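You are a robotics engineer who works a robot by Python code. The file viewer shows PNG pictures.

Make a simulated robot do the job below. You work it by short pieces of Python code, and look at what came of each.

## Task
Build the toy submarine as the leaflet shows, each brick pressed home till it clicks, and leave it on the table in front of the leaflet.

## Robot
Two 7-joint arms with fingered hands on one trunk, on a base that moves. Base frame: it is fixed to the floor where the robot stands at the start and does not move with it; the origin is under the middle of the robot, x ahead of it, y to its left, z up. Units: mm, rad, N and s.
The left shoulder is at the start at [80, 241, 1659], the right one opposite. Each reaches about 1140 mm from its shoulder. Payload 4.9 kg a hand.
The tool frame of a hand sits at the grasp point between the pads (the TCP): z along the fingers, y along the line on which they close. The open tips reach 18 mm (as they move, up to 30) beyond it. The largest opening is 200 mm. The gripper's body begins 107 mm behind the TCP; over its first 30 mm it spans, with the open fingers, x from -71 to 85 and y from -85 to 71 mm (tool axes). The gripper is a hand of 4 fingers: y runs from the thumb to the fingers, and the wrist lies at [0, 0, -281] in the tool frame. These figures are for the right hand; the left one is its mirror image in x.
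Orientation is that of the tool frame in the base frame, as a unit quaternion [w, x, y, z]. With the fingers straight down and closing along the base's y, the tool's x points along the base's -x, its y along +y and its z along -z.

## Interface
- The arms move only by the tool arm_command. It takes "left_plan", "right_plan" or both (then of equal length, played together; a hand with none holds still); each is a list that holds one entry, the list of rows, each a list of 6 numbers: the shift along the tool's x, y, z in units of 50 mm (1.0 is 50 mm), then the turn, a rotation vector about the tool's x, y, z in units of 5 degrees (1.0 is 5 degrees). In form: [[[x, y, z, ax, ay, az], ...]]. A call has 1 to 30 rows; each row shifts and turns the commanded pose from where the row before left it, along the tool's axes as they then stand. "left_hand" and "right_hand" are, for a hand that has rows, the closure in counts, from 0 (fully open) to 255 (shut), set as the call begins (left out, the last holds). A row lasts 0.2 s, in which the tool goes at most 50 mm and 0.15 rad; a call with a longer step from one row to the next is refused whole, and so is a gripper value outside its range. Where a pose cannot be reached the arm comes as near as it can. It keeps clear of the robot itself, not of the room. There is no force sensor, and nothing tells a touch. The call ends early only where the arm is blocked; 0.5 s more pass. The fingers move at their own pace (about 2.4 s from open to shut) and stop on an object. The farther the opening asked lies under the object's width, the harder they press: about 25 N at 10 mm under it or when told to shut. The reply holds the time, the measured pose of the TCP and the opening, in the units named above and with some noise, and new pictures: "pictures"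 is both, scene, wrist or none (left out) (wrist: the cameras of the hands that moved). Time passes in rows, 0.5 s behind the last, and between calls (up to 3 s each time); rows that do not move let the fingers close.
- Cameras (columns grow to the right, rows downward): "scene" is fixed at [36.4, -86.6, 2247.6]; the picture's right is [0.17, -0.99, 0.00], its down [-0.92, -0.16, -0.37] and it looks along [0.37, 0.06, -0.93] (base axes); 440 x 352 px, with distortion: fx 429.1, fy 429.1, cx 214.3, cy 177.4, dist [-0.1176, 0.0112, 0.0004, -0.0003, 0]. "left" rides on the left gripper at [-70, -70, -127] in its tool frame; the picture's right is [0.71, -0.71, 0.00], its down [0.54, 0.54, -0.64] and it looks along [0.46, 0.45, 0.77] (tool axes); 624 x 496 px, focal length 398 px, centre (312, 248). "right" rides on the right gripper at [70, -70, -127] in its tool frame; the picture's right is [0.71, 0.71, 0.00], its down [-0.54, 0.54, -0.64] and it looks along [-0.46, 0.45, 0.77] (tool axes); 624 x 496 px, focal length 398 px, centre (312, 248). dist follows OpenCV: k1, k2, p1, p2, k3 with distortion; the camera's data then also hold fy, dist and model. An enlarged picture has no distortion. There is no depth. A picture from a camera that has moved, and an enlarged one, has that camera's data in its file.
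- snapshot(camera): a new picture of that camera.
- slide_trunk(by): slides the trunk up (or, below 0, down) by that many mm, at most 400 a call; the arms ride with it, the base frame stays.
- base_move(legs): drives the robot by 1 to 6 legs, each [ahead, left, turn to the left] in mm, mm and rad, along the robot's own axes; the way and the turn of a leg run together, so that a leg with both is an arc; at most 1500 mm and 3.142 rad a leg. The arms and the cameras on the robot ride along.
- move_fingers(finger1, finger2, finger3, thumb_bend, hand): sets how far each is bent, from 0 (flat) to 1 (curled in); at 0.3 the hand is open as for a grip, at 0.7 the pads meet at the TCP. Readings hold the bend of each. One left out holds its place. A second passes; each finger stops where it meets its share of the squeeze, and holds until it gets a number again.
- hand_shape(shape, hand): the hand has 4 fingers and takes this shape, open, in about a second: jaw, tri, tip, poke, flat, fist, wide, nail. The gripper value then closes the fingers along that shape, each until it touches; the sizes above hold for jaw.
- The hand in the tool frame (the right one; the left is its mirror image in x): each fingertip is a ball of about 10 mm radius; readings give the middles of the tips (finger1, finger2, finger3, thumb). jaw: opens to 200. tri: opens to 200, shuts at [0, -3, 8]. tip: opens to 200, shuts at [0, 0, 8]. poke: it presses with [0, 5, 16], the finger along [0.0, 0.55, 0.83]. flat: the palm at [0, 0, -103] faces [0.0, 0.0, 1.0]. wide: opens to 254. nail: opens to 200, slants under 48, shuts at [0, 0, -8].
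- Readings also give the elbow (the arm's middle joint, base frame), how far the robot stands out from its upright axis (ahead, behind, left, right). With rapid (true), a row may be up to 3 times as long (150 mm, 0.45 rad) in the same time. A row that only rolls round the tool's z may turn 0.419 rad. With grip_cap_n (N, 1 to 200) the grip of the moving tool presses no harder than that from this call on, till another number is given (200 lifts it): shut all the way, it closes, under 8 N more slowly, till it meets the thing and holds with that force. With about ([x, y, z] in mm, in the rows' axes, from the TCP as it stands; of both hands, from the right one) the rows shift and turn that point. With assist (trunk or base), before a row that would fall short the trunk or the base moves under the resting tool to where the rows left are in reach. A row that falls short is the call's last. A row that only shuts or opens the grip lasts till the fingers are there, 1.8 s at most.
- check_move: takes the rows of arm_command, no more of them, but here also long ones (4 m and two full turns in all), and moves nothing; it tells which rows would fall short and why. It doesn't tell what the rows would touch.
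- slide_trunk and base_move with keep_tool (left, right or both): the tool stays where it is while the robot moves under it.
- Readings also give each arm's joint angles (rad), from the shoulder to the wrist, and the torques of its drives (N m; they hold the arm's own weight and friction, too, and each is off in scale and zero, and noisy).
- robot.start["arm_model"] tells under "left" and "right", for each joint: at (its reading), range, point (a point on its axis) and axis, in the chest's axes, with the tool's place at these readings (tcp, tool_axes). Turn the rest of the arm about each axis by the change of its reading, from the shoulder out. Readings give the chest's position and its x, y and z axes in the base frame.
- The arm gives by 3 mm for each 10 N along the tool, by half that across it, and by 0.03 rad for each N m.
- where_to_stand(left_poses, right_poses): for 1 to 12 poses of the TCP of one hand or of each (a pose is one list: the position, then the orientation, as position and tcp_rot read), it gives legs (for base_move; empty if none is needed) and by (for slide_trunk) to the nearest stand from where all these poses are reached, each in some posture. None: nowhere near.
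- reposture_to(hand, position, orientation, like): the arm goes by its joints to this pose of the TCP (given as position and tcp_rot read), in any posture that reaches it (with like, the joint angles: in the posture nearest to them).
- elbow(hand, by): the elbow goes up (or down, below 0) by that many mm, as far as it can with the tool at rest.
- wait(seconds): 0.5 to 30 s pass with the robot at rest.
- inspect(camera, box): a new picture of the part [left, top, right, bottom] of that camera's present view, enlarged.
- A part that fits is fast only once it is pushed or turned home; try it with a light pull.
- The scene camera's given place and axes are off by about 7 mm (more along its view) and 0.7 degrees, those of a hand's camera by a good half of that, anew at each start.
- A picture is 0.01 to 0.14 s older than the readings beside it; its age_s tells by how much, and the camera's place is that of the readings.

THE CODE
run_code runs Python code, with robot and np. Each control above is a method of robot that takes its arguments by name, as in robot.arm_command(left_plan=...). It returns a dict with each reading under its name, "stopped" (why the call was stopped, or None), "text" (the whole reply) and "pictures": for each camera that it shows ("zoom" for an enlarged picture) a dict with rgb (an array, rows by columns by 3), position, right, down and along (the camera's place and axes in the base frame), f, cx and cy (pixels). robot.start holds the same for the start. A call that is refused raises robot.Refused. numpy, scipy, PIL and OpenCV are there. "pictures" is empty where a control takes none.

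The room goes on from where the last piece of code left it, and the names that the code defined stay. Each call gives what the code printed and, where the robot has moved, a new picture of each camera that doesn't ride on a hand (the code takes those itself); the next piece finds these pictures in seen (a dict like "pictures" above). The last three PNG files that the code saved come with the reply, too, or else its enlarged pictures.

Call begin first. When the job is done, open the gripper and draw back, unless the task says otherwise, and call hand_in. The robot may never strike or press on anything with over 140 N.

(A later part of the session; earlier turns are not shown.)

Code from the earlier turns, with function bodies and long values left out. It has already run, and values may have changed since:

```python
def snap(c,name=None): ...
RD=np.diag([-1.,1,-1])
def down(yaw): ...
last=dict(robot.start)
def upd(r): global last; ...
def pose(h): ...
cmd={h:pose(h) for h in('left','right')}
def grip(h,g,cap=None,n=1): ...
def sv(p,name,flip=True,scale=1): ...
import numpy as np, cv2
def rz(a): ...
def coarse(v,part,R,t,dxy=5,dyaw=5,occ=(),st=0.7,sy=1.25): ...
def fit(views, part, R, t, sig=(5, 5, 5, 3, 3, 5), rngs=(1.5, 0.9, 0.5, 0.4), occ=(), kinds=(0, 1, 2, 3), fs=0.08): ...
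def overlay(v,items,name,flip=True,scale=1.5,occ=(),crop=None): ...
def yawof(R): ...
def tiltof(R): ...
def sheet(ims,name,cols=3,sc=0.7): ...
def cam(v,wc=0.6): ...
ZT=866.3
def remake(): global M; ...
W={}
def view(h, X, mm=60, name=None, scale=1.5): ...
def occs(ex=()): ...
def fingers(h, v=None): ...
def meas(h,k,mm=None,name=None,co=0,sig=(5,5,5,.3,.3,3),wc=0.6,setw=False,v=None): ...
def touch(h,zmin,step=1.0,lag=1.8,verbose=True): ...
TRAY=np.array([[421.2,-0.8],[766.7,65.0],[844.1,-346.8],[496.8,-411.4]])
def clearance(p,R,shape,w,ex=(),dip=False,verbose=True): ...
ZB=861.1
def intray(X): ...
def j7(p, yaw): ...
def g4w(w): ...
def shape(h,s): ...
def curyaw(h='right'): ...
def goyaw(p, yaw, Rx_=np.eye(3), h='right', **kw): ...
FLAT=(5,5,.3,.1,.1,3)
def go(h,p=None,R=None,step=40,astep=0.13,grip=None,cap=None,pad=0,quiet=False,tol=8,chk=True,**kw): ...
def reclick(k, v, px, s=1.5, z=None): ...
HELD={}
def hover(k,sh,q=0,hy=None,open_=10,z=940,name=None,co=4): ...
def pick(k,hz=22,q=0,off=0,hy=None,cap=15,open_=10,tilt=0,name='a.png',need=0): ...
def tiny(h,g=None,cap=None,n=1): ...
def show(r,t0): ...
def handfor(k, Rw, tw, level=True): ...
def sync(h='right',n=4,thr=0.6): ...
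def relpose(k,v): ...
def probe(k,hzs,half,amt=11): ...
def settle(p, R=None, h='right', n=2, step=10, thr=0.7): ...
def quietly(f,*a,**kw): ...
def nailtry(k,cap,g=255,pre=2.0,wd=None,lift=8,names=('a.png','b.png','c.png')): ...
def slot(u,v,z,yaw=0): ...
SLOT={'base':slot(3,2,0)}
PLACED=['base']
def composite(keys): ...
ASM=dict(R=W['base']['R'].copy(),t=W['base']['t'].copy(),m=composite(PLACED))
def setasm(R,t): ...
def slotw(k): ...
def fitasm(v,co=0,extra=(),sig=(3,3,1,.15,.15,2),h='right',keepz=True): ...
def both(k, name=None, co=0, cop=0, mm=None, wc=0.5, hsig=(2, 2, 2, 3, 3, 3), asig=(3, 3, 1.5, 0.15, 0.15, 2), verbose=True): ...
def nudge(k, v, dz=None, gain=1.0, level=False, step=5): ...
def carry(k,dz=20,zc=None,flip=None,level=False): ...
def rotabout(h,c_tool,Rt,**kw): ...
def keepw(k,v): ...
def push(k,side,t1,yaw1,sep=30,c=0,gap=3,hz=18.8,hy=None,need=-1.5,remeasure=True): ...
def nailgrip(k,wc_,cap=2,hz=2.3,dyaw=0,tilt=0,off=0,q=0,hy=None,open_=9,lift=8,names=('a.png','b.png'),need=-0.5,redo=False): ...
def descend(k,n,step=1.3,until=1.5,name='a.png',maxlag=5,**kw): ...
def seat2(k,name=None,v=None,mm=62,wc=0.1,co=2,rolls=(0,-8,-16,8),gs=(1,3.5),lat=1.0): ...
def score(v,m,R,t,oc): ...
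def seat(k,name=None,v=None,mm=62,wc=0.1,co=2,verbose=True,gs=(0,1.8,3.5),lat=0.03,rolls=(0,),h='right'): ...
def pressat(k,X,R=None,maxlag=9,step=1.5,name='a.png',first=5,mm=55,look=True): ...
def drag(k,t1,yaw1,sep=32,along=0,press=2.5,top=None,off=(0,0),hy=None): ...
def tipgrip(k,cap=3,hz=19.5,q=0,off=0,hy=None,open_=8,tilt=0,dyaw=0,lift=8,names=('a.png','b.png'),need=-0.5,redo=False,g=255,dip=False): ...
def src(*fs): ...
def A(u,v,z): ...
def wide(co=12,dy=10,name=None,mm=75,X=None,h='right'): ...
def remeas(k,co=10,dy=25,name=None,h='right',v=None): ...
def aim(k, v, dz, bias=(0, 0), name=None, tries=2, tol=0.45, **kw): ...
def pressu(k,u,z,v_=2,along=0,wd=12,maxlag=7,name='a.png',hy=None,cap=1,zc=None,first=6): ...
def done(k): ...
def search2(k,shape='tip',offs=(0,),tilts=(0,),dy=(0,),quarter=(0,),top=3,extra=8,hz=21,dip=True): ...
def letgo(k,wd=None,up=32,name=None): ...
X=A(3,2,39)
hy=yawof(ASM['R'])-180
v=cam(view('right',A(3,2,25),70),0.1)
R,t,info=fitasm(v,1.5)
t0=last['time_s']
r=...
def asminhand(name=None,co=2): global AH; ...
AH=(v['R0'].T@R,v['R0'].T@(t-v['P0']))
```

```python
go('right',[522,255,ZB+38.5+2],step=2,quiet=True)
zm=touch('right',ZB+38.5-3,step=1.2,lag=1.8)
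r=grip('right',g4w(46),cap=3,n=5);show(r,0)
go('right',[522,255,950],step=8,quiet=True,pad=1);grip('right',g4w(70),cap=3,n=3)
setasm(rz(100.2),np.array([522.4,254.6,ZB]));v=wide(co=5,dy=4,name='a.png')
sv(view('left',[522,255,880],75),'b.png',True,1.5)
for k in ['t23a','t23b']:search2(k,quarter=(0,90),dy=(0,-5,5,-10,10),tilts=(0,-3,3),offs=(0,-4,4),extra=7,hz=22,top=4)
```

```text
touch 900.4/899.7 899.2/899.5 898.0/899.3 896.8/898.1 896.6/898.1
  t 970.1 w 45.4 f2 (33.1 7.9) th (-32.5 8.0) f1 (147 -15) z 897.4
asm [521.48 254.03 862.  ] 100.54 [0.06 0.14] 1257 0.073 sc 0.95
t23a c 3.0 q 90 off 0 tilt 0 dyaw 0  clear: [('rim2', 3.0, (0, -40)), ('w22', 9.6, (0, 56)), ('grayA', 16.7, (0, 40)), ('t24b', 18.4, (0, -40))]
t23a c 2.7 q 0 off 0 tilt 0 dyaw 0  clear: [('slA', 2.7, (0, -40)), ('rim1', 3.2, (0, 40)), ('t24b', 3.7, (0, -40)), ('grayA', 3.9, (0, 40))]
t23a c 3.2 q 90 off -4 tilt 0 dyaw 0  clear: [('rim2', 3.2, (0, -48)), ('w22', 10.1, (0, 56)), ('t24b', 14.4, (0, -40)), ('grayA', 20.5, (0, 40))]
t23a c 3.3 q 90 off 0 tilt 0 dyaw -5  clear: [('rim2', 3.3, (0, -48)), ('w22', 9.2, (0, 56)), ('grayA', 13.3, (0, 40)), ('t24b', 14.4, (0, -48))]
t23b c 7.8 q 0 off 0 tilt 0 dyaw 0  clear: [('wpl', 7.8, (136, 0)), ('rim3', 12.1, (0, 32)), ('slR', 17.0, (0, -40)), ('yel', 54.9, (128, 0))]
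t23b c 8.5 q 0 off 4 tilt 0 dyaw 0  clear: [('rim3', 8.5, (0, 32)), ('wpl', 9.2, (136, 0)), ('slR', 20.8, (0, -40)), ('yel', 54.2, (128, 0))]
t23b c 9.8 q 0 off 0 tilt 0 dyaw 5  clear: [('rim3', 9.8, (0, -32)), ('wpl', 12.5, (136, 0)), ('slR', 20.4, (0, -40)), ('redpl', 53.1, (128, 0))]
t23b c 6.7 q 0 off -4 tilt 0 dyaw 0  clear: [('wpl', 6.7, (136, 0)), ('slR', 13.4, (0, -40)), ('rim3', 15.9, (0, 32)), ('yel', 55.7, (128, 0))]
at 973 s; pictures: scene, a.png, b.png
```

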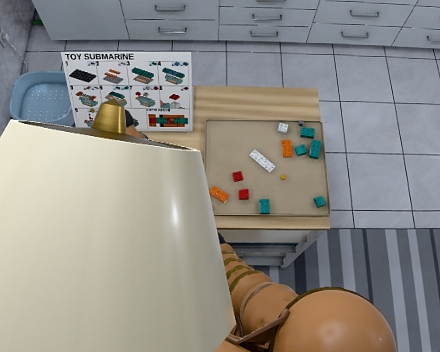

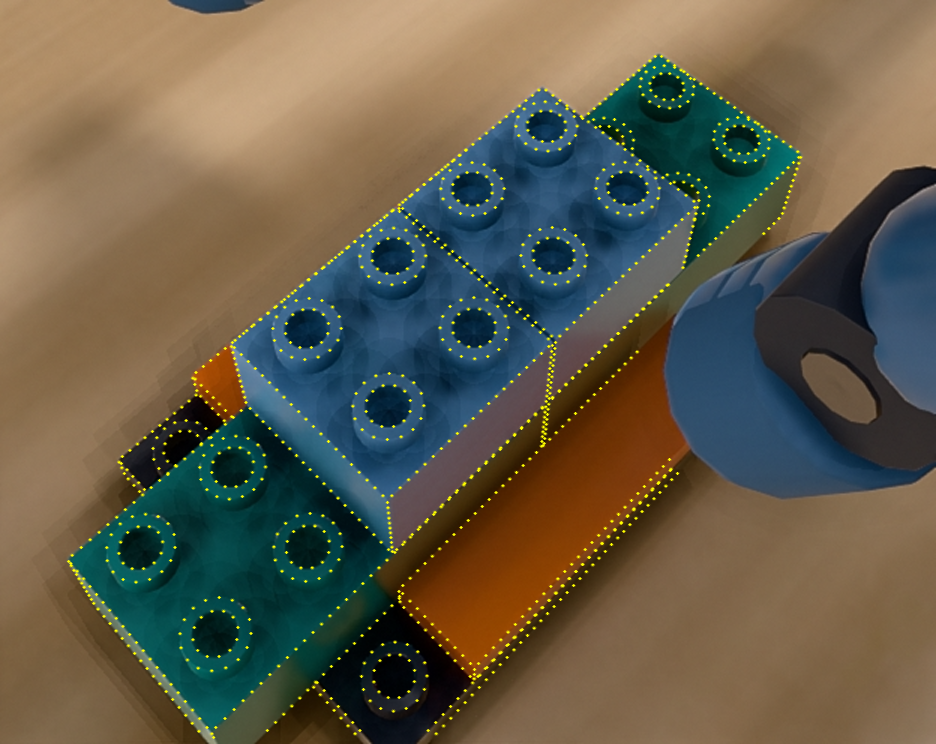

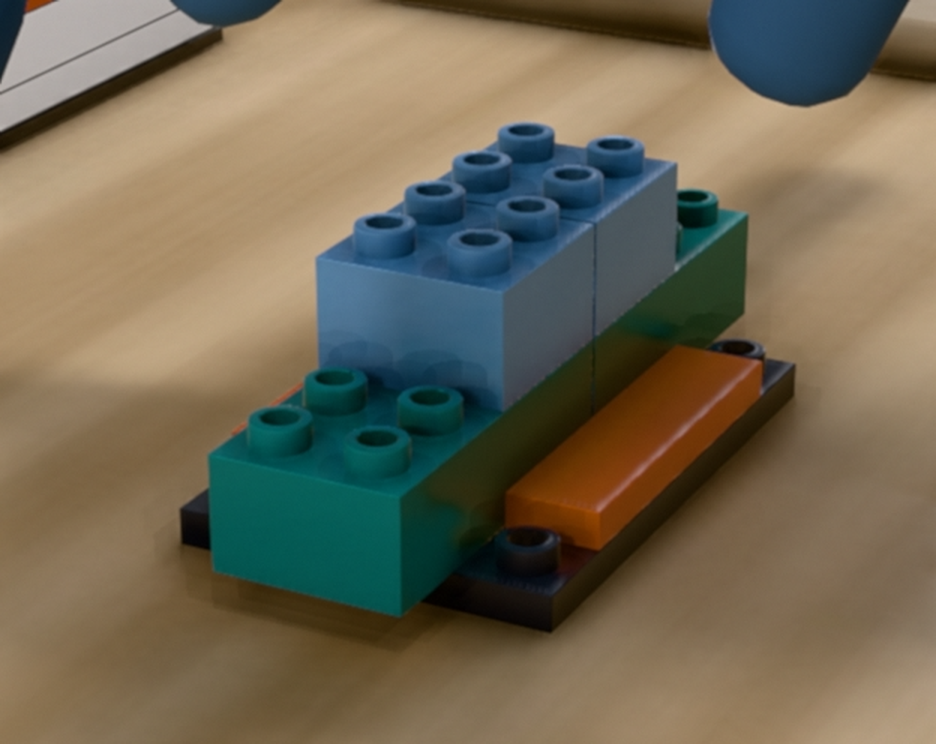

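```python
def topz(): return ASM['t'][2]+max(SLOT[k][1][2]+M[W[k]['ty']]['h'] for k in PLACED)+3.4
def leave():
    p=cmd['right'][0];z=max(p[2],topz()+18+15,945)
    if z>p[2]+0.5:go('right',[p[0],p[1],z],step=12,quiet=True)
    if p[1]>0:goyaw([560,-40,z],curyaw(),quiet=True)
leave()
tipgrip('t23b',cap=3,hz=21,dip=True,need=1)
```

```text
t23b [ 484.43 -190.    867.09] yaw -168.94 tilt [-0.02 -0.02] 291 0.065 [0.07 0.11 0.2 ]
  clear: [('wpl', 6.7, (136, 0)), ('rim3', 12.3, (0, -32)), ('slR', 17.2, (0, -41)), ('yel', 55.0, (128, 0))]
before [-0.36  0.   19.57]
before [-0.07 -0.48 21.39]
  t 0.0 w 40.4 f2 (28.8 8.9) th (-29.9 8.8) f1 (146 -14) z 887.6
  t 1.6 w 26.2 f2 (23.7 8.7) th (-24.5 8.4) f1 (133 -4) z 886.9
  t 2.3 w 26.2 f2 (23.7 8.7) th (-24.5 8.4) f1 (132 -1) z 886.9
  t 3.0 w 26.2 f2 (23.7 8.7) th (-24.5 8.4) f1 (132 -1) z 886.9
closed [-0.07 -0.16 21.59] [0.55 0.13]
  t 4.0 w 26.1 f2 (23.7 8.7) th (-24.5 8.4) f1 (132 -1) z 897.3
in hand t23b [-0.11 -0.15 21.68] rel yaw 0.13 tilt(world) [0.65 0.08] z 875.0 {'n': 305, 'med': 0.038, 'sd': array([0.09, 0.13, 0.16, 0.19, 0.14, 0.11])}
  t 5.5 w 26.1 f2 (23.2 8.9) th (-24.5 8.4) f1 (131 -2) z 897.3
in hand t23b [-0.1  -0.26 21.66] rel yaw 0.15 tilt(world) [0.35 0.03] z 875.0 {'n': 306, 'med': 0.043, 'sd': array([0.09, 0.13, 0.16, 0.19, 0.14, 0.11])}
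at 989 s; pictures: scene, a.png, b.png
```

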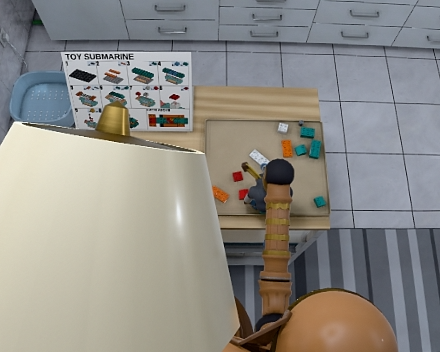

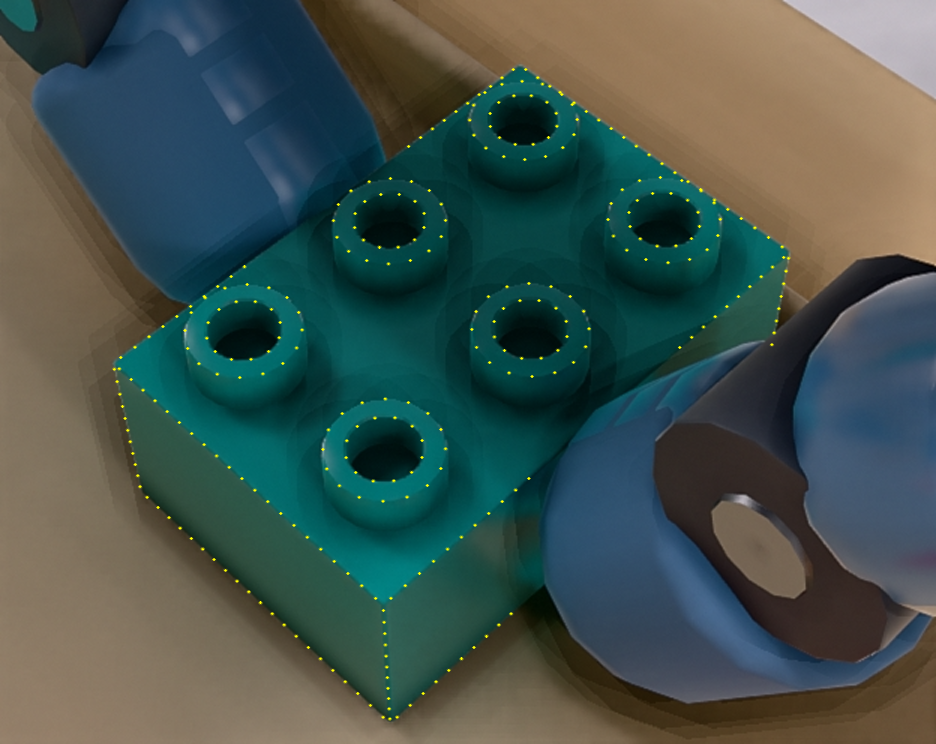

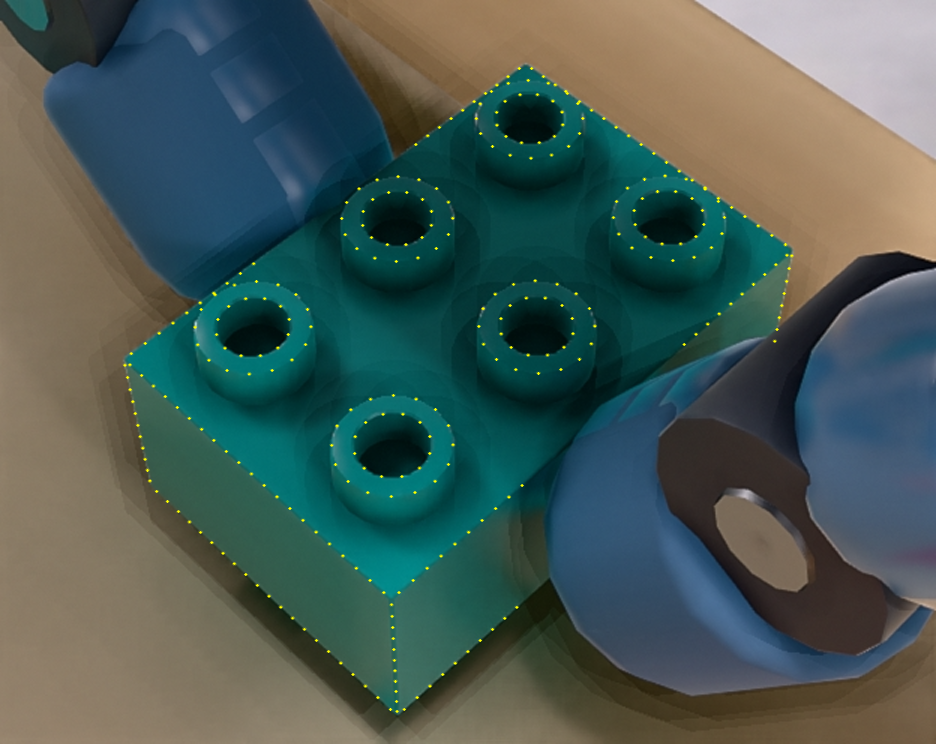

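```python
SLOT['t23b']=slot(6.5,2,25.6)
carry('t23b',dz=32,zc=955);print(last['right_width'],last['right_joint angles'])
v=both('t23b',co=3,cop=2,mm=75)
v=aim('t23b',v,25,(1.8,0),tol=0.8);v=aim('t23b',v,13,(1.3,0),tol=0.8);v=aim('t23b',v,6.5,(0.4,0),'a.png',tries=3)
sv(view('left',A(5,2,30),65),'b.png',True,1.5)
```

```text
clear: [('leaflet', 120.3, (0, 50)), ('rim0', 137.4, (-143, 0)), ('oplA', 165.4, (-143, 0)), ('grayB', 188.5, (-143, 0))]
26.1 [-0.84, 0.632, -0.086, 0.937, 0.065, -1.58, 0.73]
z 940.4/940.7 e [ 0.08  1.29 31.46] yaw -0.16 tilt [0.2  0.28] | hand [-0.13 -0.2  21.94] 299 0.048 | asm [522.4  254.01 861.42] 100.43 [0.06 0.15] 456 0.078
z 933.9/933.5 e [ 2.39 -0.62 25.01] yaw -0.21 tilt [0.14 0.28] | hand [-0.14 -0.14 21.95] 308 0.044 | asm [522.02 253.99 860.82] 100.57 [0.09 0.12] 415 0.077
z 921.9/921.9 e [ 0.88  0.43 12.87] yaw -0.35 tilt [0.4  0.32] | hand [-0.07 -0.27 21.8 ] 307 0.042 | asm [521.71 253.8  861.28] 100.65 [0.13 0.02] 439 0.079
z 915.5/915.1 e [0.29 0.19 6.39] yaw 0.18 tilt [0.43 0.4 ] | hand [-0.06 -0.3  21.74] 306 0.052 | asm [521.86 253.4  860.86] 100.65 [0.06 0.04] 430 0.072
at 999 s; pictures: scene, a.png, b.png
```

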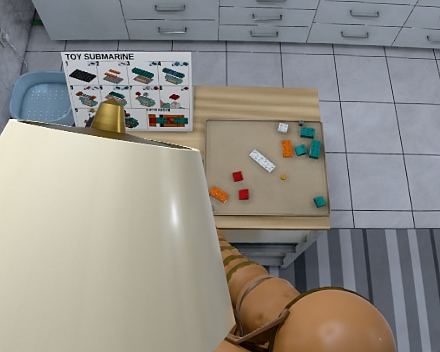

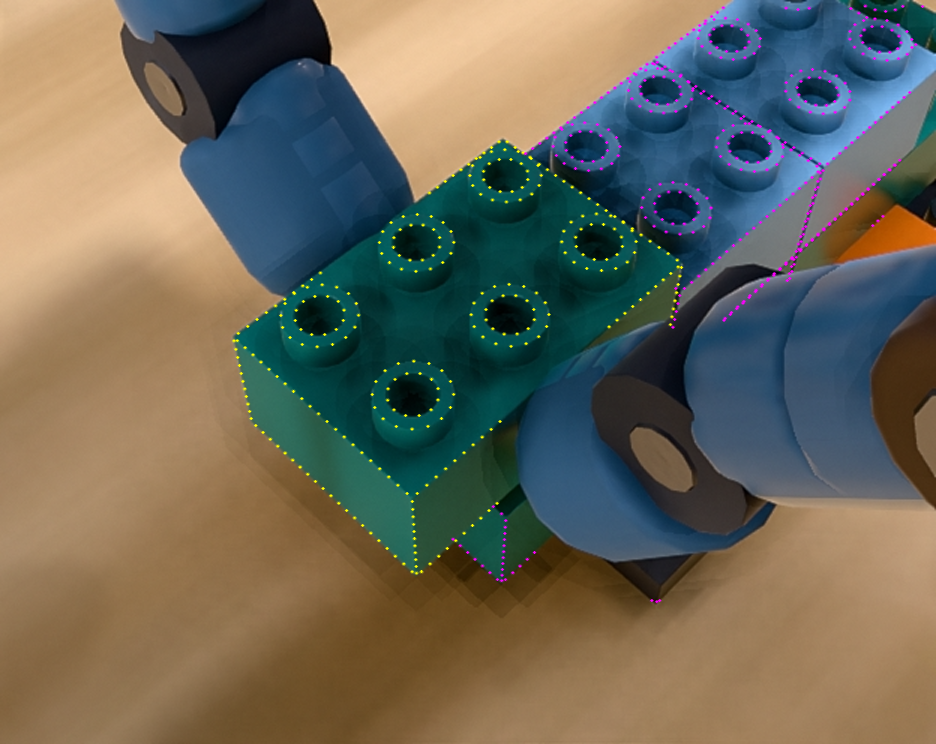

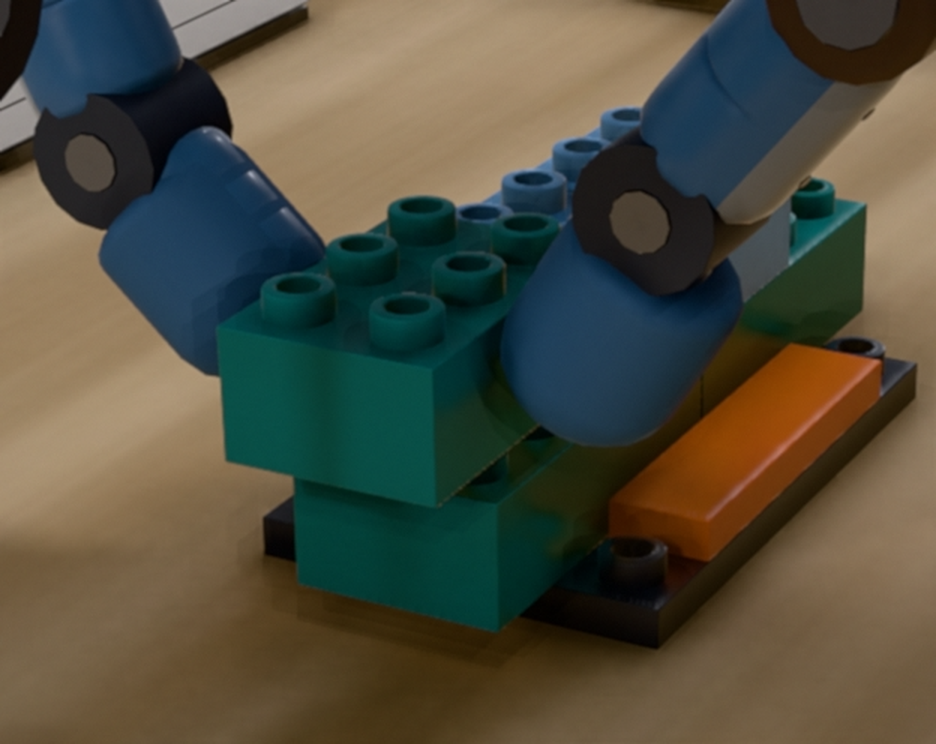

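```python
v=descend('t23b',4,step=1.2,until=3.85,maxlag=2.2)
if abs(v['e'][:2]).max()<0.7 and v['e'][2]<4.4: v=letgo('t23b',up=40,name='a.png')
sv(view('left',A(5,2,30),65),'b.png',True,1.5)
```

```text
z 914.3/914.0 e [0.18 0.02 5.36] yaw 0.15 tilt [0.41 0.38] | hand [-0.03 -0.36 21.65] 306 0.054 | asm [522.03 254.   861.25] 100.59 [0.05 0.02] 429 0.07
z 913.1/913.3 e [ 0.65 -0.04  4.12] yaw 0.21 tilt [0.43 0.45] | hand [-0.05 -0.34 21.69] 307 0.047 | asm [522.27 253.75 861.68] 100.57 [ 0.   -0.01] 415 0.075
z 911.9/912.6 e [-0.09 -0.04  3.37] yaw -0.14 tilt [0.52 0.97] | hand [-0.25 -0.4  21.63] 303 0.055 | asm [521.25 253.62 861.93] 100.57 [0.01 0.02] 420 0.074
  t 1003.0 w 44.0 f2 (32.2 7.9) th (-32.6 9.2) f1 (144 -11) z 912.3
t23b z 951.9/951.9 e [-0.25 -0.09  2.96] yaw -0.11 tilt [0.39 0.97] 299 0.047 sc 0.94 | asm [521.56 254.69 861.51] 100.50 [-0.01 -0.01] 459 0.064
at 1005 s; pictures: scene, a.png, b.png
```

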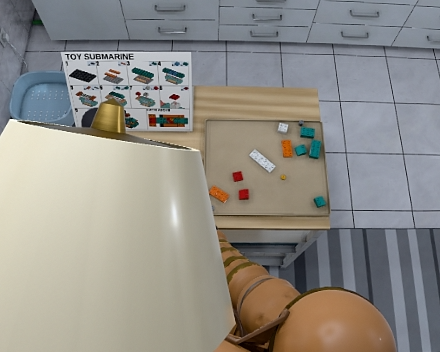

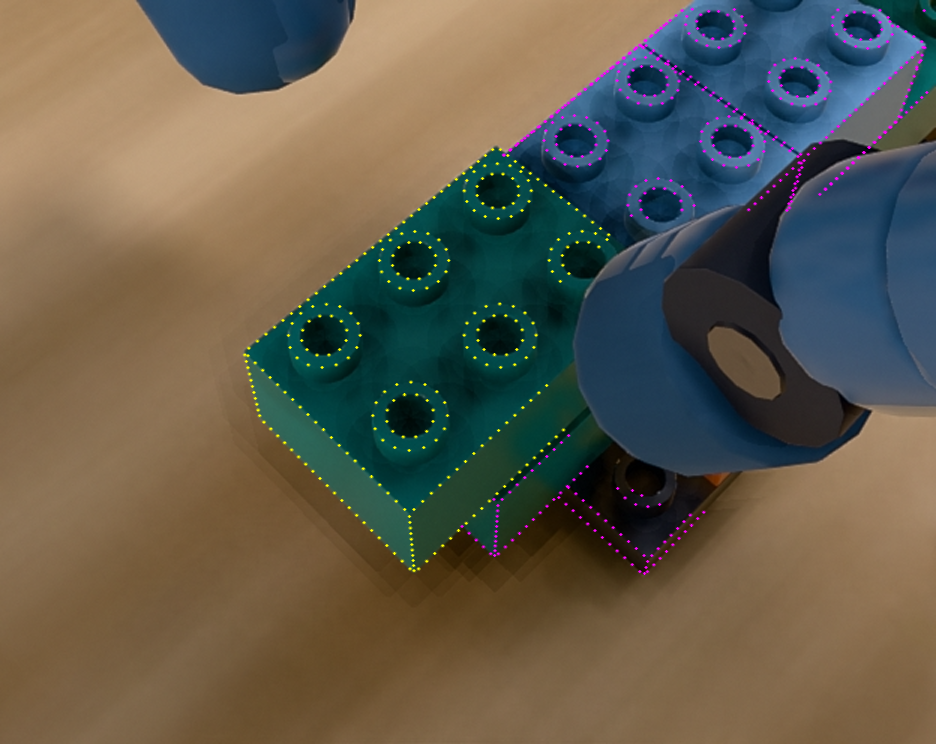

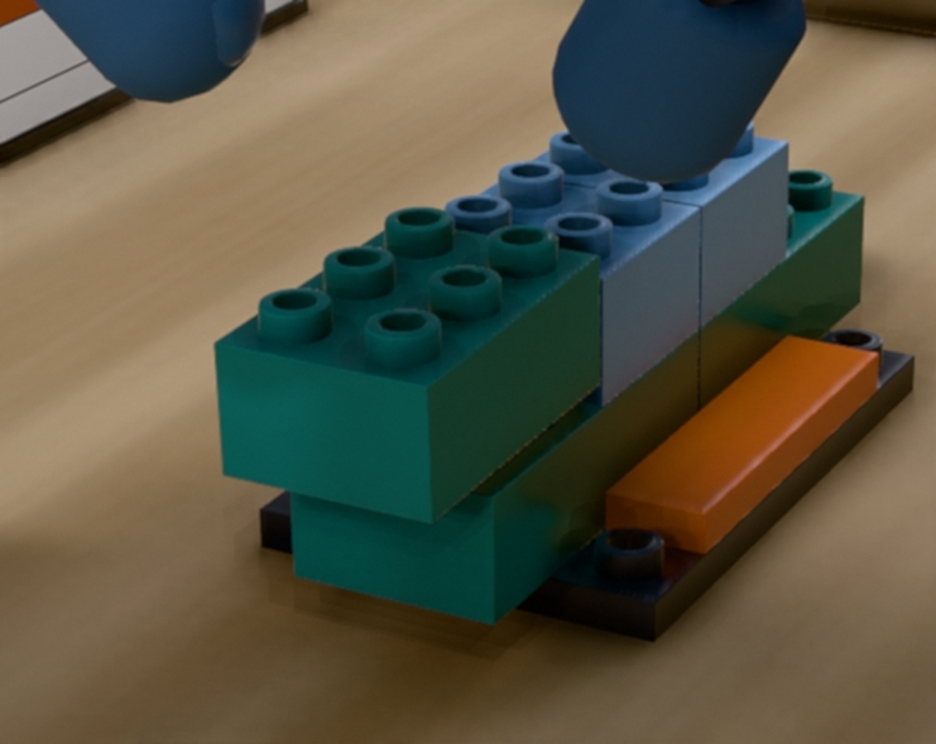

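```python
def pressat(k,X,R=None,maxlag=9,step=1.5,name='a.png',first=5,mm=55,look=True,zmin=-16):
    R=cmd['right'][1] if R is None else R;p=np.array(X)-R[:,2]*18
    settle(p+[0,0,first+4],R);go('right',p+[0,0,first],quiet=True);z=p[2]+first;log=[]
    for i in range(25):
        z-=step;go('right',[p[0],p[1],z],quiet=True,pad=1,tol=30);lag=pose('right')[0][2]-z;log.append('%.1f/%.1f'%(z-p[2],pose('right')[0][2]-p[2]))
        if lag>maxlag or z-p[2]<zmin:break
    print('press',' '.join(log),'torques',last['right_joint torques'][1],last['right_joint torques'][3]);show(last,0)
    if look:
        a=view('right',X,mm);b=view('left',X-[0,0,15],70)
        sheet([a['rgb'][::-1,::-1],b['rgb'][::-1,::-1]],name,cols=2,sc=1.0)
    go('right',p+[0,0,6],step=4,quiet=True,tol=30)
def lview(X=None,mm=70,name='c.png'):
    v=view('left',A(3,2,30) if X is None else X,mm);sv(v,name,True,1.5);return v
pressu('t23b',5.9,44.8+3.2,along=45,wd=7,first=7,maxlag=9)
done('t23b');wide(co=8,dy=6);v=seat('t23b','b.png',mm=70);lview(A(5,2,30),60)
```

```text
w 7.7
press 5.5/4.8 4.0/5.4 2.5/5.0 1.0/2.4 -0.5/2.9 -2.0/2.4 -3.5/0.6 -5.0/-1.2 -6.5/-1.3 -8.0/-1.3 -9.5/-1.0 -11.0/-1.0 torques 19.97 4.26
  t 1018.5 w 8.5 f2 (12.9 7.1) th (-13.0 8.2) f1 (145 -12) z 926.1
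  t 1020.0 w 6.2 f2 (24.8 13.9) th (-13.0 8.2) f1 (145 -12) z 932.7
asm [530.96 250.78 859.72] 95.98 [-0.19  0.03] 871 0.189 sc 0.61
t23b z 947.1/946.9 e [-0.01  0.01 -0.05] yaw 0.09 tilt [ 0.18 -0.06] 326 0.073 sc 0.97 | asm [532.17 252.9  861.62] 99.30 [-0.03  0.07] 642 0.101
at 1023 s; pictures: scene, a.png, b.png, c.png
```

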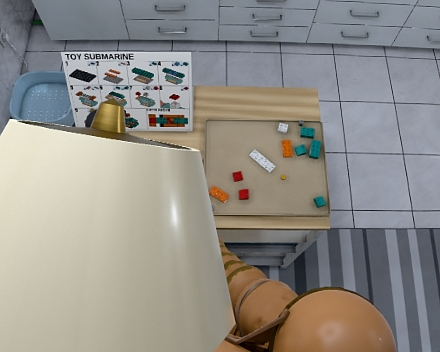

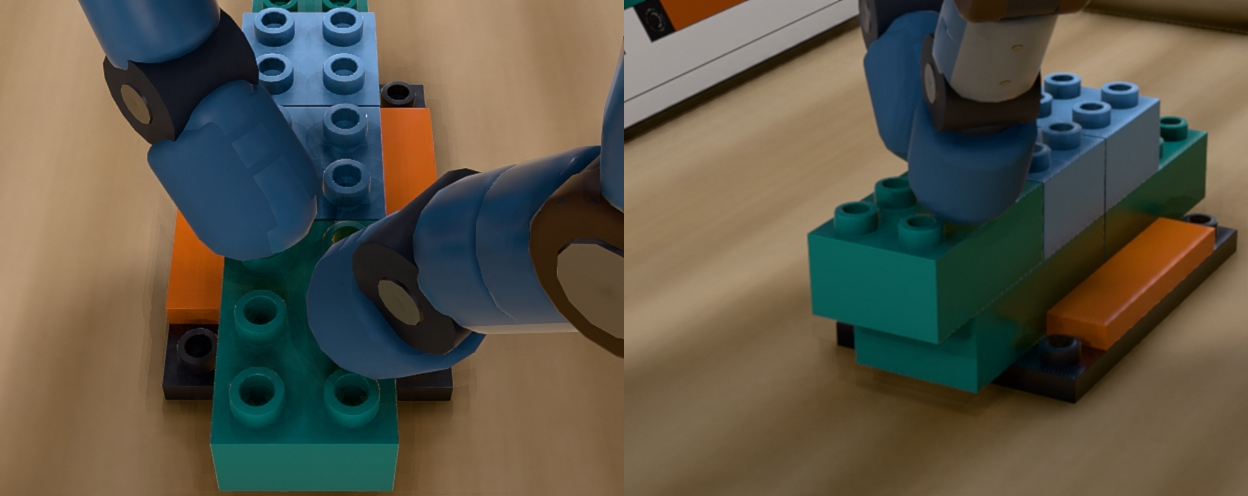

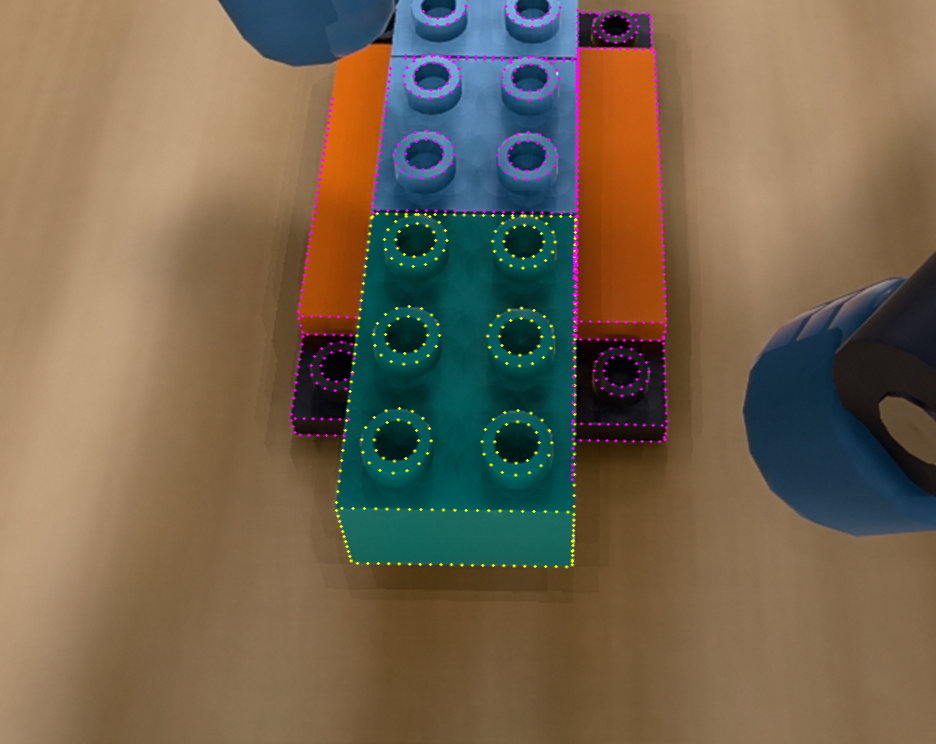

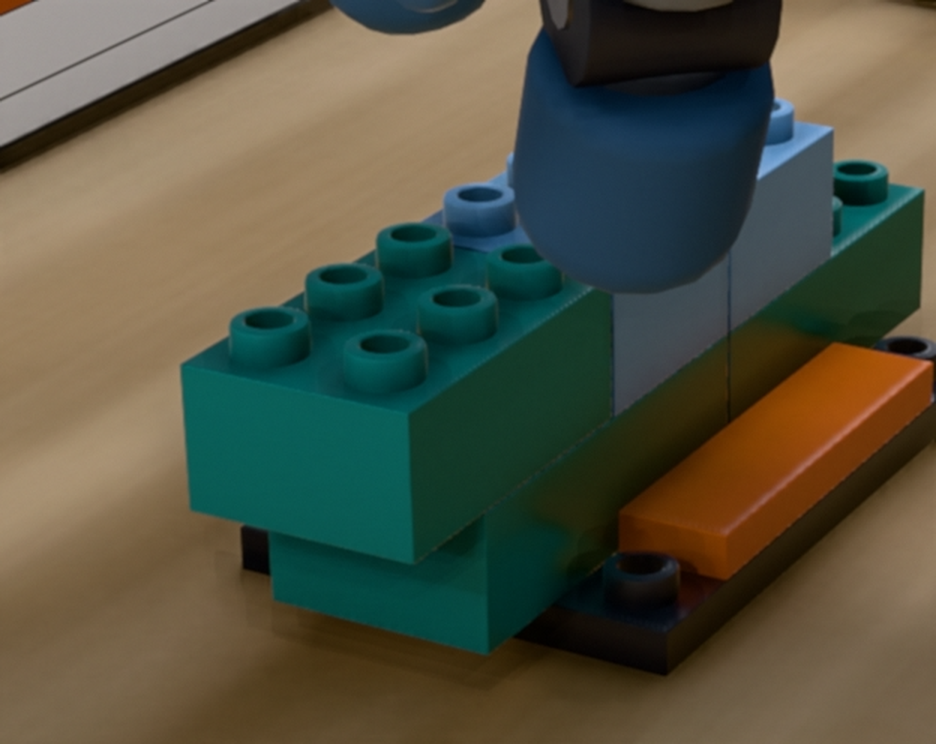

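```python
def pressat(k,X,R=None,maxlag=9,step=1.5,name='a.png',first=5,mm=55,look=True,zmin=-16):
    R=cmd['right'][1] if R is None else R;p=np.array(X)-R[:,2]*18
    settle(p+[0,0,first+4],R);go('right',p+[0,0,first],quiet=True);z=p[2]+first;log=[]
    for i in range(25):
        z-=step;go('right',[p[0],p[1],z],quiet=True,pad=1,tol=30);lag=pose('right')[0][2]-z;log.append('%.1f/%.1f'%(z-p[2],pose('right')[0][2]-p[2]))
        if lag>maxlag or z-p[2]<zmin:break
    print('press',' '.join(log),'torques',last['right_joint torques'][1],last['right_joint torques'][3]);show(last,0)
    if look:
        a=view('right',X,mm);b=view('left',X-[0,0,15],70)
        sheet([a['rgb'][::-1,::-1],b['rgb'][::-1,::-1]],name,cols=2,sc=1.0)
    go('right',p+[0,0,22],step=48,quiet=True,tol=30)
def pressu(k,u,z,v_=2,along=0,wd=12,maxlag=7,name='a.png',hy=None,cap=1,zc=None,first=6):
    X=A(u,v_,z);ay=yawof(ASM['R'])+along+90;cy=curyaw()
    if hy is None:hy=min([ay+180*n for n in range(-3,3) if abs(j7(X,ay+180*n))<2.6],key=lambda y:abs(y-cy))
    zc=zc or X[2]+18+20;p0=cmd['right'][0]
    if p0[2]<zc-1:go('right',[p0[0],p0[1],zc],step=10,quiet=True)
    shape('right','tip');goyaw([X[0],X[1],zc],hy,grip=g4w(wd),cap=cap,pad=3,quiet=True,astep=0.14);grip('right',g4w(wd),cap=cap,n=3);print('w',last['right_width'])
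    pressat(k,X,maxlag=maxlag,first=first,name=name);show(last,0)
    grip('right',g4w(70),cap=3,n=4)
def trunk(by):
    r=upd(robot.slide_trunk(by=by,keep_tool='both'))
    for h in('left','right'):print(h,pose(h)[0]-cmd[h][0],end=' ');cmd[h]=(pose(h)[0],cmd[h][1])
    print('chest',last['chest position'],last['left_joint angles'],last['right_joint angles'])
leave();goyaw([700,-230,950],-87,quiet=True);trunk(-50)
settle([760,-280,945],down(-87))
for k in ['t23a','slA','t24b','grayA','w22','oplB']:
    try: quietly(meas,'right',k,co=3,sig=FLAT,setw=False)
    except Exception as e: print(k,e)
    v=meas('right',k,co=3,sig=FLAT);print('   was',W[k]['t'],yawof(W[k]['R']),'sc %.2f'%score(v,M[W[k]['ty']],*v['fit'],occs([k])+fingers('right',v)))
sv(snap('right'),'a.png',True,1.6)
```

```text
left [0.  1.1 0.5] right [-2.8 -0.4 -1.9] chest [-26.7, 2.8, 1543.4] [-0.606, -0.494, 1.234, 2.103, 0.916, -1.772, -2.002] [-0.19, 0.447, 0.255, 1.381, -0.115, -1.829, -0.12]
t23a [ 788.65 -300.28  865.91] yaw -86.60 tilt [ 0.04 -0.01] 358 0.038 [0.1  0.08 0.17]
   was [ 786.23 -300.74  866.3 ] -86.60137750160403 sc 1.00
slA [ 715.6  -283.99  866.32] yaw 114.85 tilt [ 0. -0.] 127 0.072 [0.06 0.09 0.24]
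   was [ 713.84 -285.15  866.3 ] 114.04107214582153 sc 0.90
t24b [ 728.53 -333.79  866.32] yaw 178.57 tilt [-0.02  0.01] 159 0.06 [0.11 0.19 0.26]
   was [ 726.65 -334.48  866.3 ] 178.59458475883778 sc 0.93
grayA [ 822.51 -272.75  866.36] yaw -0.00 tilt [ 0. -0.] 103 0.089 [0.23 0.11 0.29]
   was [ 819.72 -274.35  866.3 ] -2.929894248077273e-06 sc 0.97
w22 [ 787.79 -210.53  866.47] yaw -95.44 tilt [ 0.01 -0.03] 231 0.076 [0.13 0.05 0.23]
   was [ 785.33 -211.17  866.3 ] -94.81105821173797 sc 0.98
oplB [ 715.3  -236.34  866.06] yaw -166.06 tilt [-0.03  0.02] 299 0.045 [0.04 0.03 0.17]
   was [ 713.15 -237.28  866.3 ] -166.10183359312433 sc 1.00
at 1031 s; pictures: scene, a.png
```

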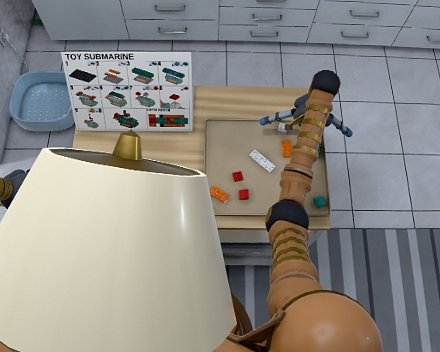

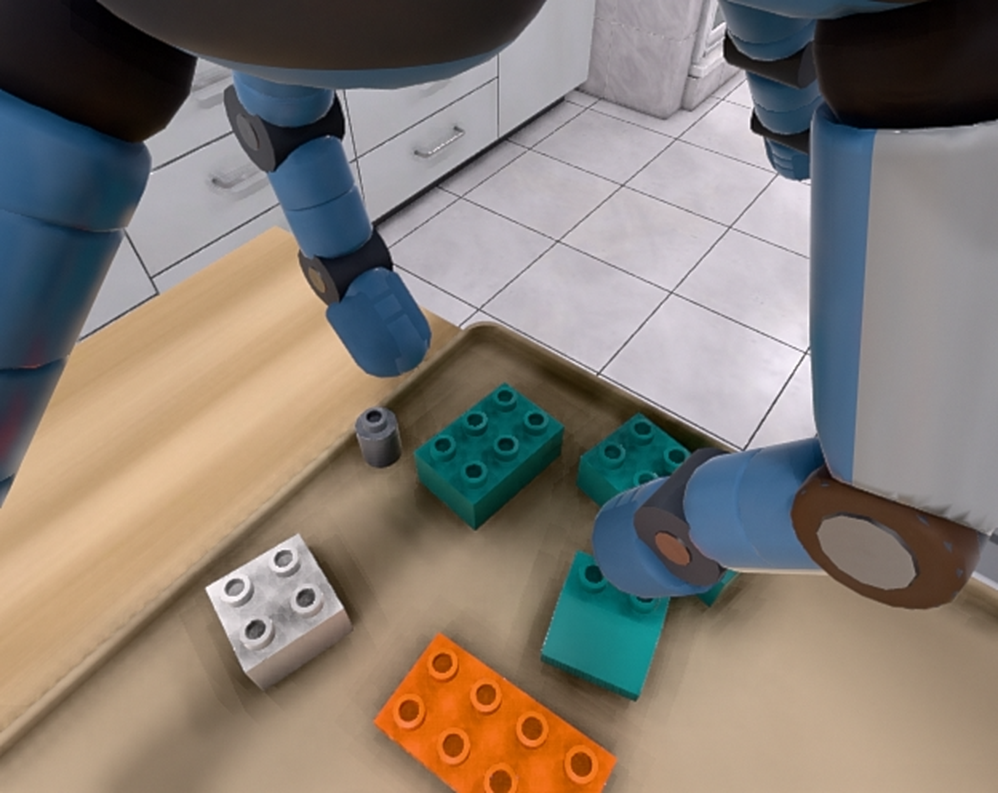

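```python
for k in ['t23a','slA','t24b','grayA','w22','oplB']:
    quietly(meas,'right',k,co=3,sig=FLAT,setw=True);W[k]['t'][2]=ZT
TRAY=np.array(TRAY,float);TRAY[2]+=[2.2,0.9];TRAY[1]+=[2.2,0.9]
tipgrip('t23a',cap=3,hz=22,open_=7,off=-0.5,dip=True,need=1)
```

```text
t23a [ 788.86 -300.77  866.34] yaw -86.51 tilt [-0.   -0.03] 284 0.024 [0.08 0.07 0.17]
  clear: [('rim1', 3.1, (0, 40)), ('t24b', 3.5, (0, -40)), ('slA', 3.9, (0, -40)), ('grayA', 5.0, (0, 40))]
before [-0.18 -0.11 21.83]
  t 0.0 w 38.6 f2 (29.2 7.3) th (-29.3 8.7) f1 (146 -13) z 889.0
  t 1.3 w 27.4 f2 (23.7 7.8) th (-22.4 7.9) f1 (134 -4) z 889.0
  t 2.0 w 27.4 f2 (23.7 7.8) th (-22.4 7.9) f1 (132 -3) z 889.0
  t 2.7 w 27.4 f2 (23.7 7.8) th (-22.4 7.9) f1 (132 -3) z 889.0
closed [-0.16  0.52 21.67] [ 0.1  -0.64]
  t 3.6 w 27.4 f2 (23.7 7.8) th (-22.4 7.9) f1 (132 -3) z 896.8
in hand t23a [-0.14  0.52 21.67] rel yaw -0.04 tilt(world) [ 0.19 -0.64] z 874.4 {'n': 301, 'med': 0.039, 'sd': array([0.13, 0.1 , 0.16, 0.14, 0.19, 0.1 ])}
  t 5.1 w 27.4 f2 (23.7 7.8) th (-22.4 7.9) f1 (132 -3) z 896.8
in hand t23a [-0.13  0.51 21.66] rel yaw -0.04 tilt(world) [ 0.19 -0.64] z 874.4 {'n': 302, 'med': 0.038, 'sd': array([0.13, 0.1 , 0.17, 0.14, 0.19, 0.1 ])}
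at 1041 s; pictures: scene, a.png, b.png
```

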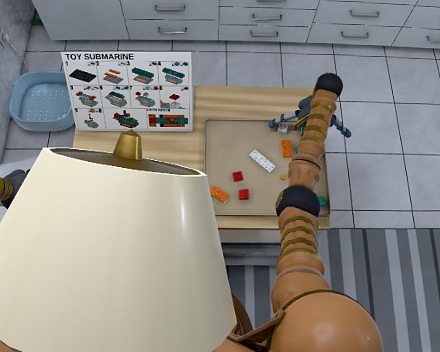

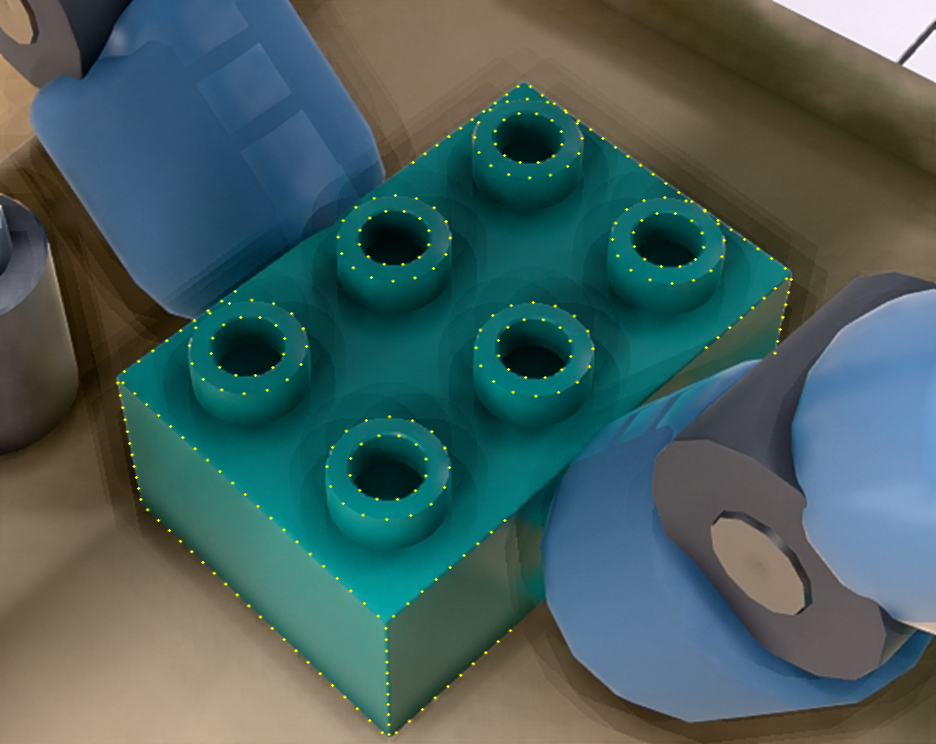

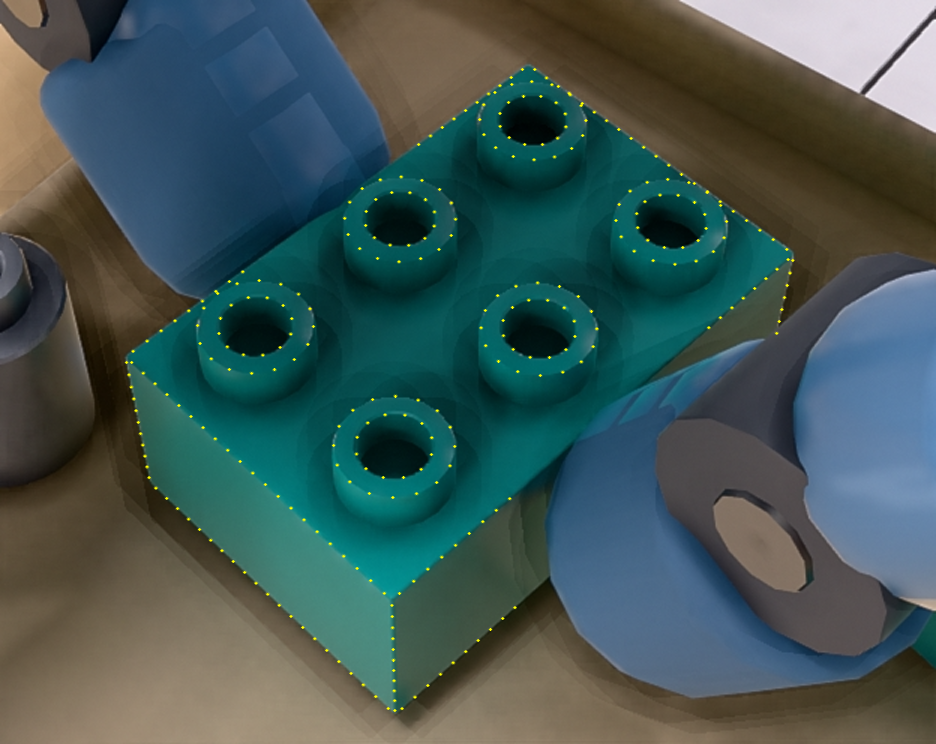

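```python
def spare(k,dz=3.0):
    # clearance of the two spare fingertips from the model when the held part is dz over its slot
    R=cmd['right'][1];p=slotw(k)[1]+[0,0,dz]-R@HELD[k][1];out=[]
    for i in(0,2):
        X=p+R@np.array(last['right_fingertips'][i]);best=(1e9,'')
        for q in PLACED:
            o=W[q];m=M[o['ty']];L=(X-o['t'])@o['R'];d=np.array([abs(L[0])-m['a'],abs(L[1])-m['b'],L[2]-m['h']-3.4]);best=min(best,(round(float(np.linalg.norm(np.maximum(d,0))-11),1),q))
        out.append(best)
    print('spare',out,last['right_fingertips'][0],last['right_fingertips'][2]);return min(out)[0]
SLOT['t23a']=slot(-0.5,2,25.6)
carry('t23a',dz=32,zc=950);print(last['right_width'],last['right_joint angles'])
v=both('t23a',co=5,cop=2,mm=75);spare('t23a')
r=tiny('right',255,1.5,n=3);r=upd(robot.wait(seconds=1));show(r,0);spare('t23a')
v=both('t23a','a.png',co=2,cop=2,mm=75)
```

```text
clear: [('rim0', 39.4, (-136, 0)), ('oplA', 78.2, (-143, 0)), ('leaflet', 112.3, (0, 50)), ('redpl', 119.0, (-143, 0))]
28.3 [-0.787, 0.466, 0.079, 1.332, -0.021, -1.805, 0.552]
z 940.4/941.0 e [-1.01  0.07 31.61] yaw -0.08 tilt [ 1.35 -0.46] | hand [-0.3   0.49 21.81] 303 0.053 | asm [532.06 253.38 861.76] 99.36 [0.01 0.1 ] 571 0.087
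spare [(-7.1, 't23b'), (121.0, 't24a')] [132.3, -0.4, -1.7] [-137.1, 0.1, -6.2]
  t 1050.9 w 28.3 f2 (23.7 7.8) th (-23.3 8.8) f1 (138 -7) z 941.1
spare [(-1.1, 't23b'), (120.1, 't24a')] [138.0, -0.9, -7.3] [-136.2, 0.1, -6.1]
z 940.4/941.1 e [-1.   -0.03 31.47] yaw -0.03 tilt [-1.27 -0.44] | hand [-0.34  0.62 22.08] 301 0.046 | asm [532.07 253.32 861.67] 99.34 [-0.    0.11] 566 0.087
at 1051 s; pictures: scene, a.png
```

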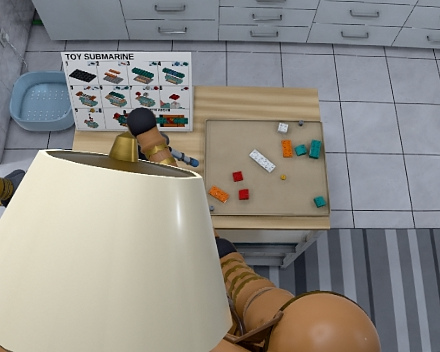

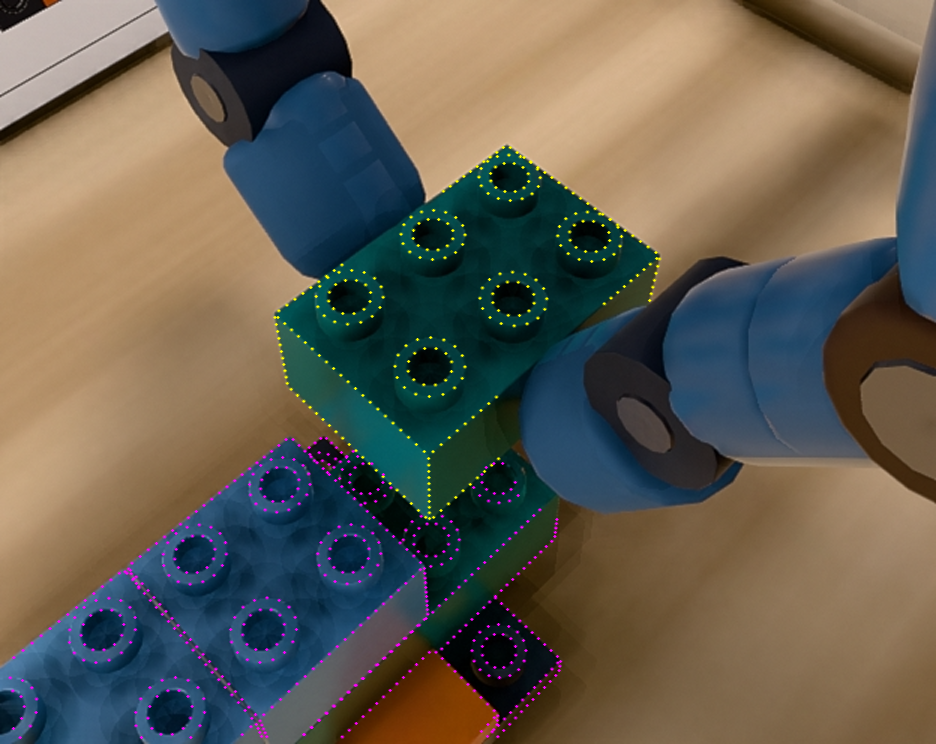

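```python
v=aim('t23a',v,25,(-1.8,0),tol=0.8);v=aim('t23a',v,13,(-1.3,0),tol=0.8);v=aim('t23a',v,6.5,(-0.4,0),'a.png',tries=3)
spare('t23a')
if abs(v['e'][:2]).max()<1.0:
    v=descend('t23a',4,step=1.2,until=3.85,maxlag=2.2)
    if abs(v['e'][:2]).max()<0.8 and v['e'][2]<4.4: v=letgo('t23a',up=40,name='b.png')
lview(A(1,2,30),70);
```

```text
z 933.9/933.8 e [-1.1   0.48 24.51] yaw 0.03 tilt [-1.26 -0.47] | hand [-0.26  0.58 21.97] 305 0.042 | asm [532.15 253.43 861.75] 99.31 [-0.06  0.1 ] 421 0.079
z 922.4/922.6 e [-1.95 -0.45 13.04] yaw -0.07 tilt [-1.21 -0.42] | hand [-0.25  0.56 21.95] 301 0.052 | asm [532.34 254.2  861.81] 99.30 [0.01 0.09] 383 0.096
z 915.8/915.7 e [-0.09  0.3   6.33] yaw -0.03 tilt [ 0.32 -0.47] | hand [-0.33  0.81 22.42] 301 0.055 | asm [532.53 253.37 861.36] 99.26 [0.   0.13] 403 0.076
spare [(0.8, 't23b'), (120.2, 't24a')] [138.5, -0.7, -8.6] [-136.2, 0.1, -6.1]
z 914.6/914.8 e [-0.68  0.1   5.04] yaw -0.04 tilt [ 0.31 -0.35] | hand [-0.42  0.89 22.53] 294 0.055 | asm [532.61 253.99 861.4 ] 99.34 [0.01 0.11] 401 0.083
z 913.4/913.2 e [-0.18 -0.11  3.95] yaw -0.03 tilt [ 0.31 -0.37] | hand [-0.45  0.9  22.57] 290 0.057 | asm [532.11 253.4  861.36] 99.28 [-0.    0.11] 399 0.072
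z 912.2/911.9 e [-0.22 -0.22  3.13] yaw 0.00 tilt [ 0.35 -1.77] | hand [-0.09  0.85 22.49] 291 0.073 | asm [532.18 253.52 860.96] 99.35 [0.02 0.13] 401 0.079
  t 1057.5 w 42.0 f2 (31.8 8.6) th (-32.3 8.2) f1 (146 -13) z 911.8
t23a z 952.2/952.0 e [-0.27 -0.19  2.61] yaw -0.08 tilt [ 0.72 -1.73] 267 0.047 sc 0.93 | asm [531.66 253.59 862.46] 99.46 [ 0.03 -0.04] 483 0.09
at 1059 s; pictures: scene, a.png, b.png, c.png
```

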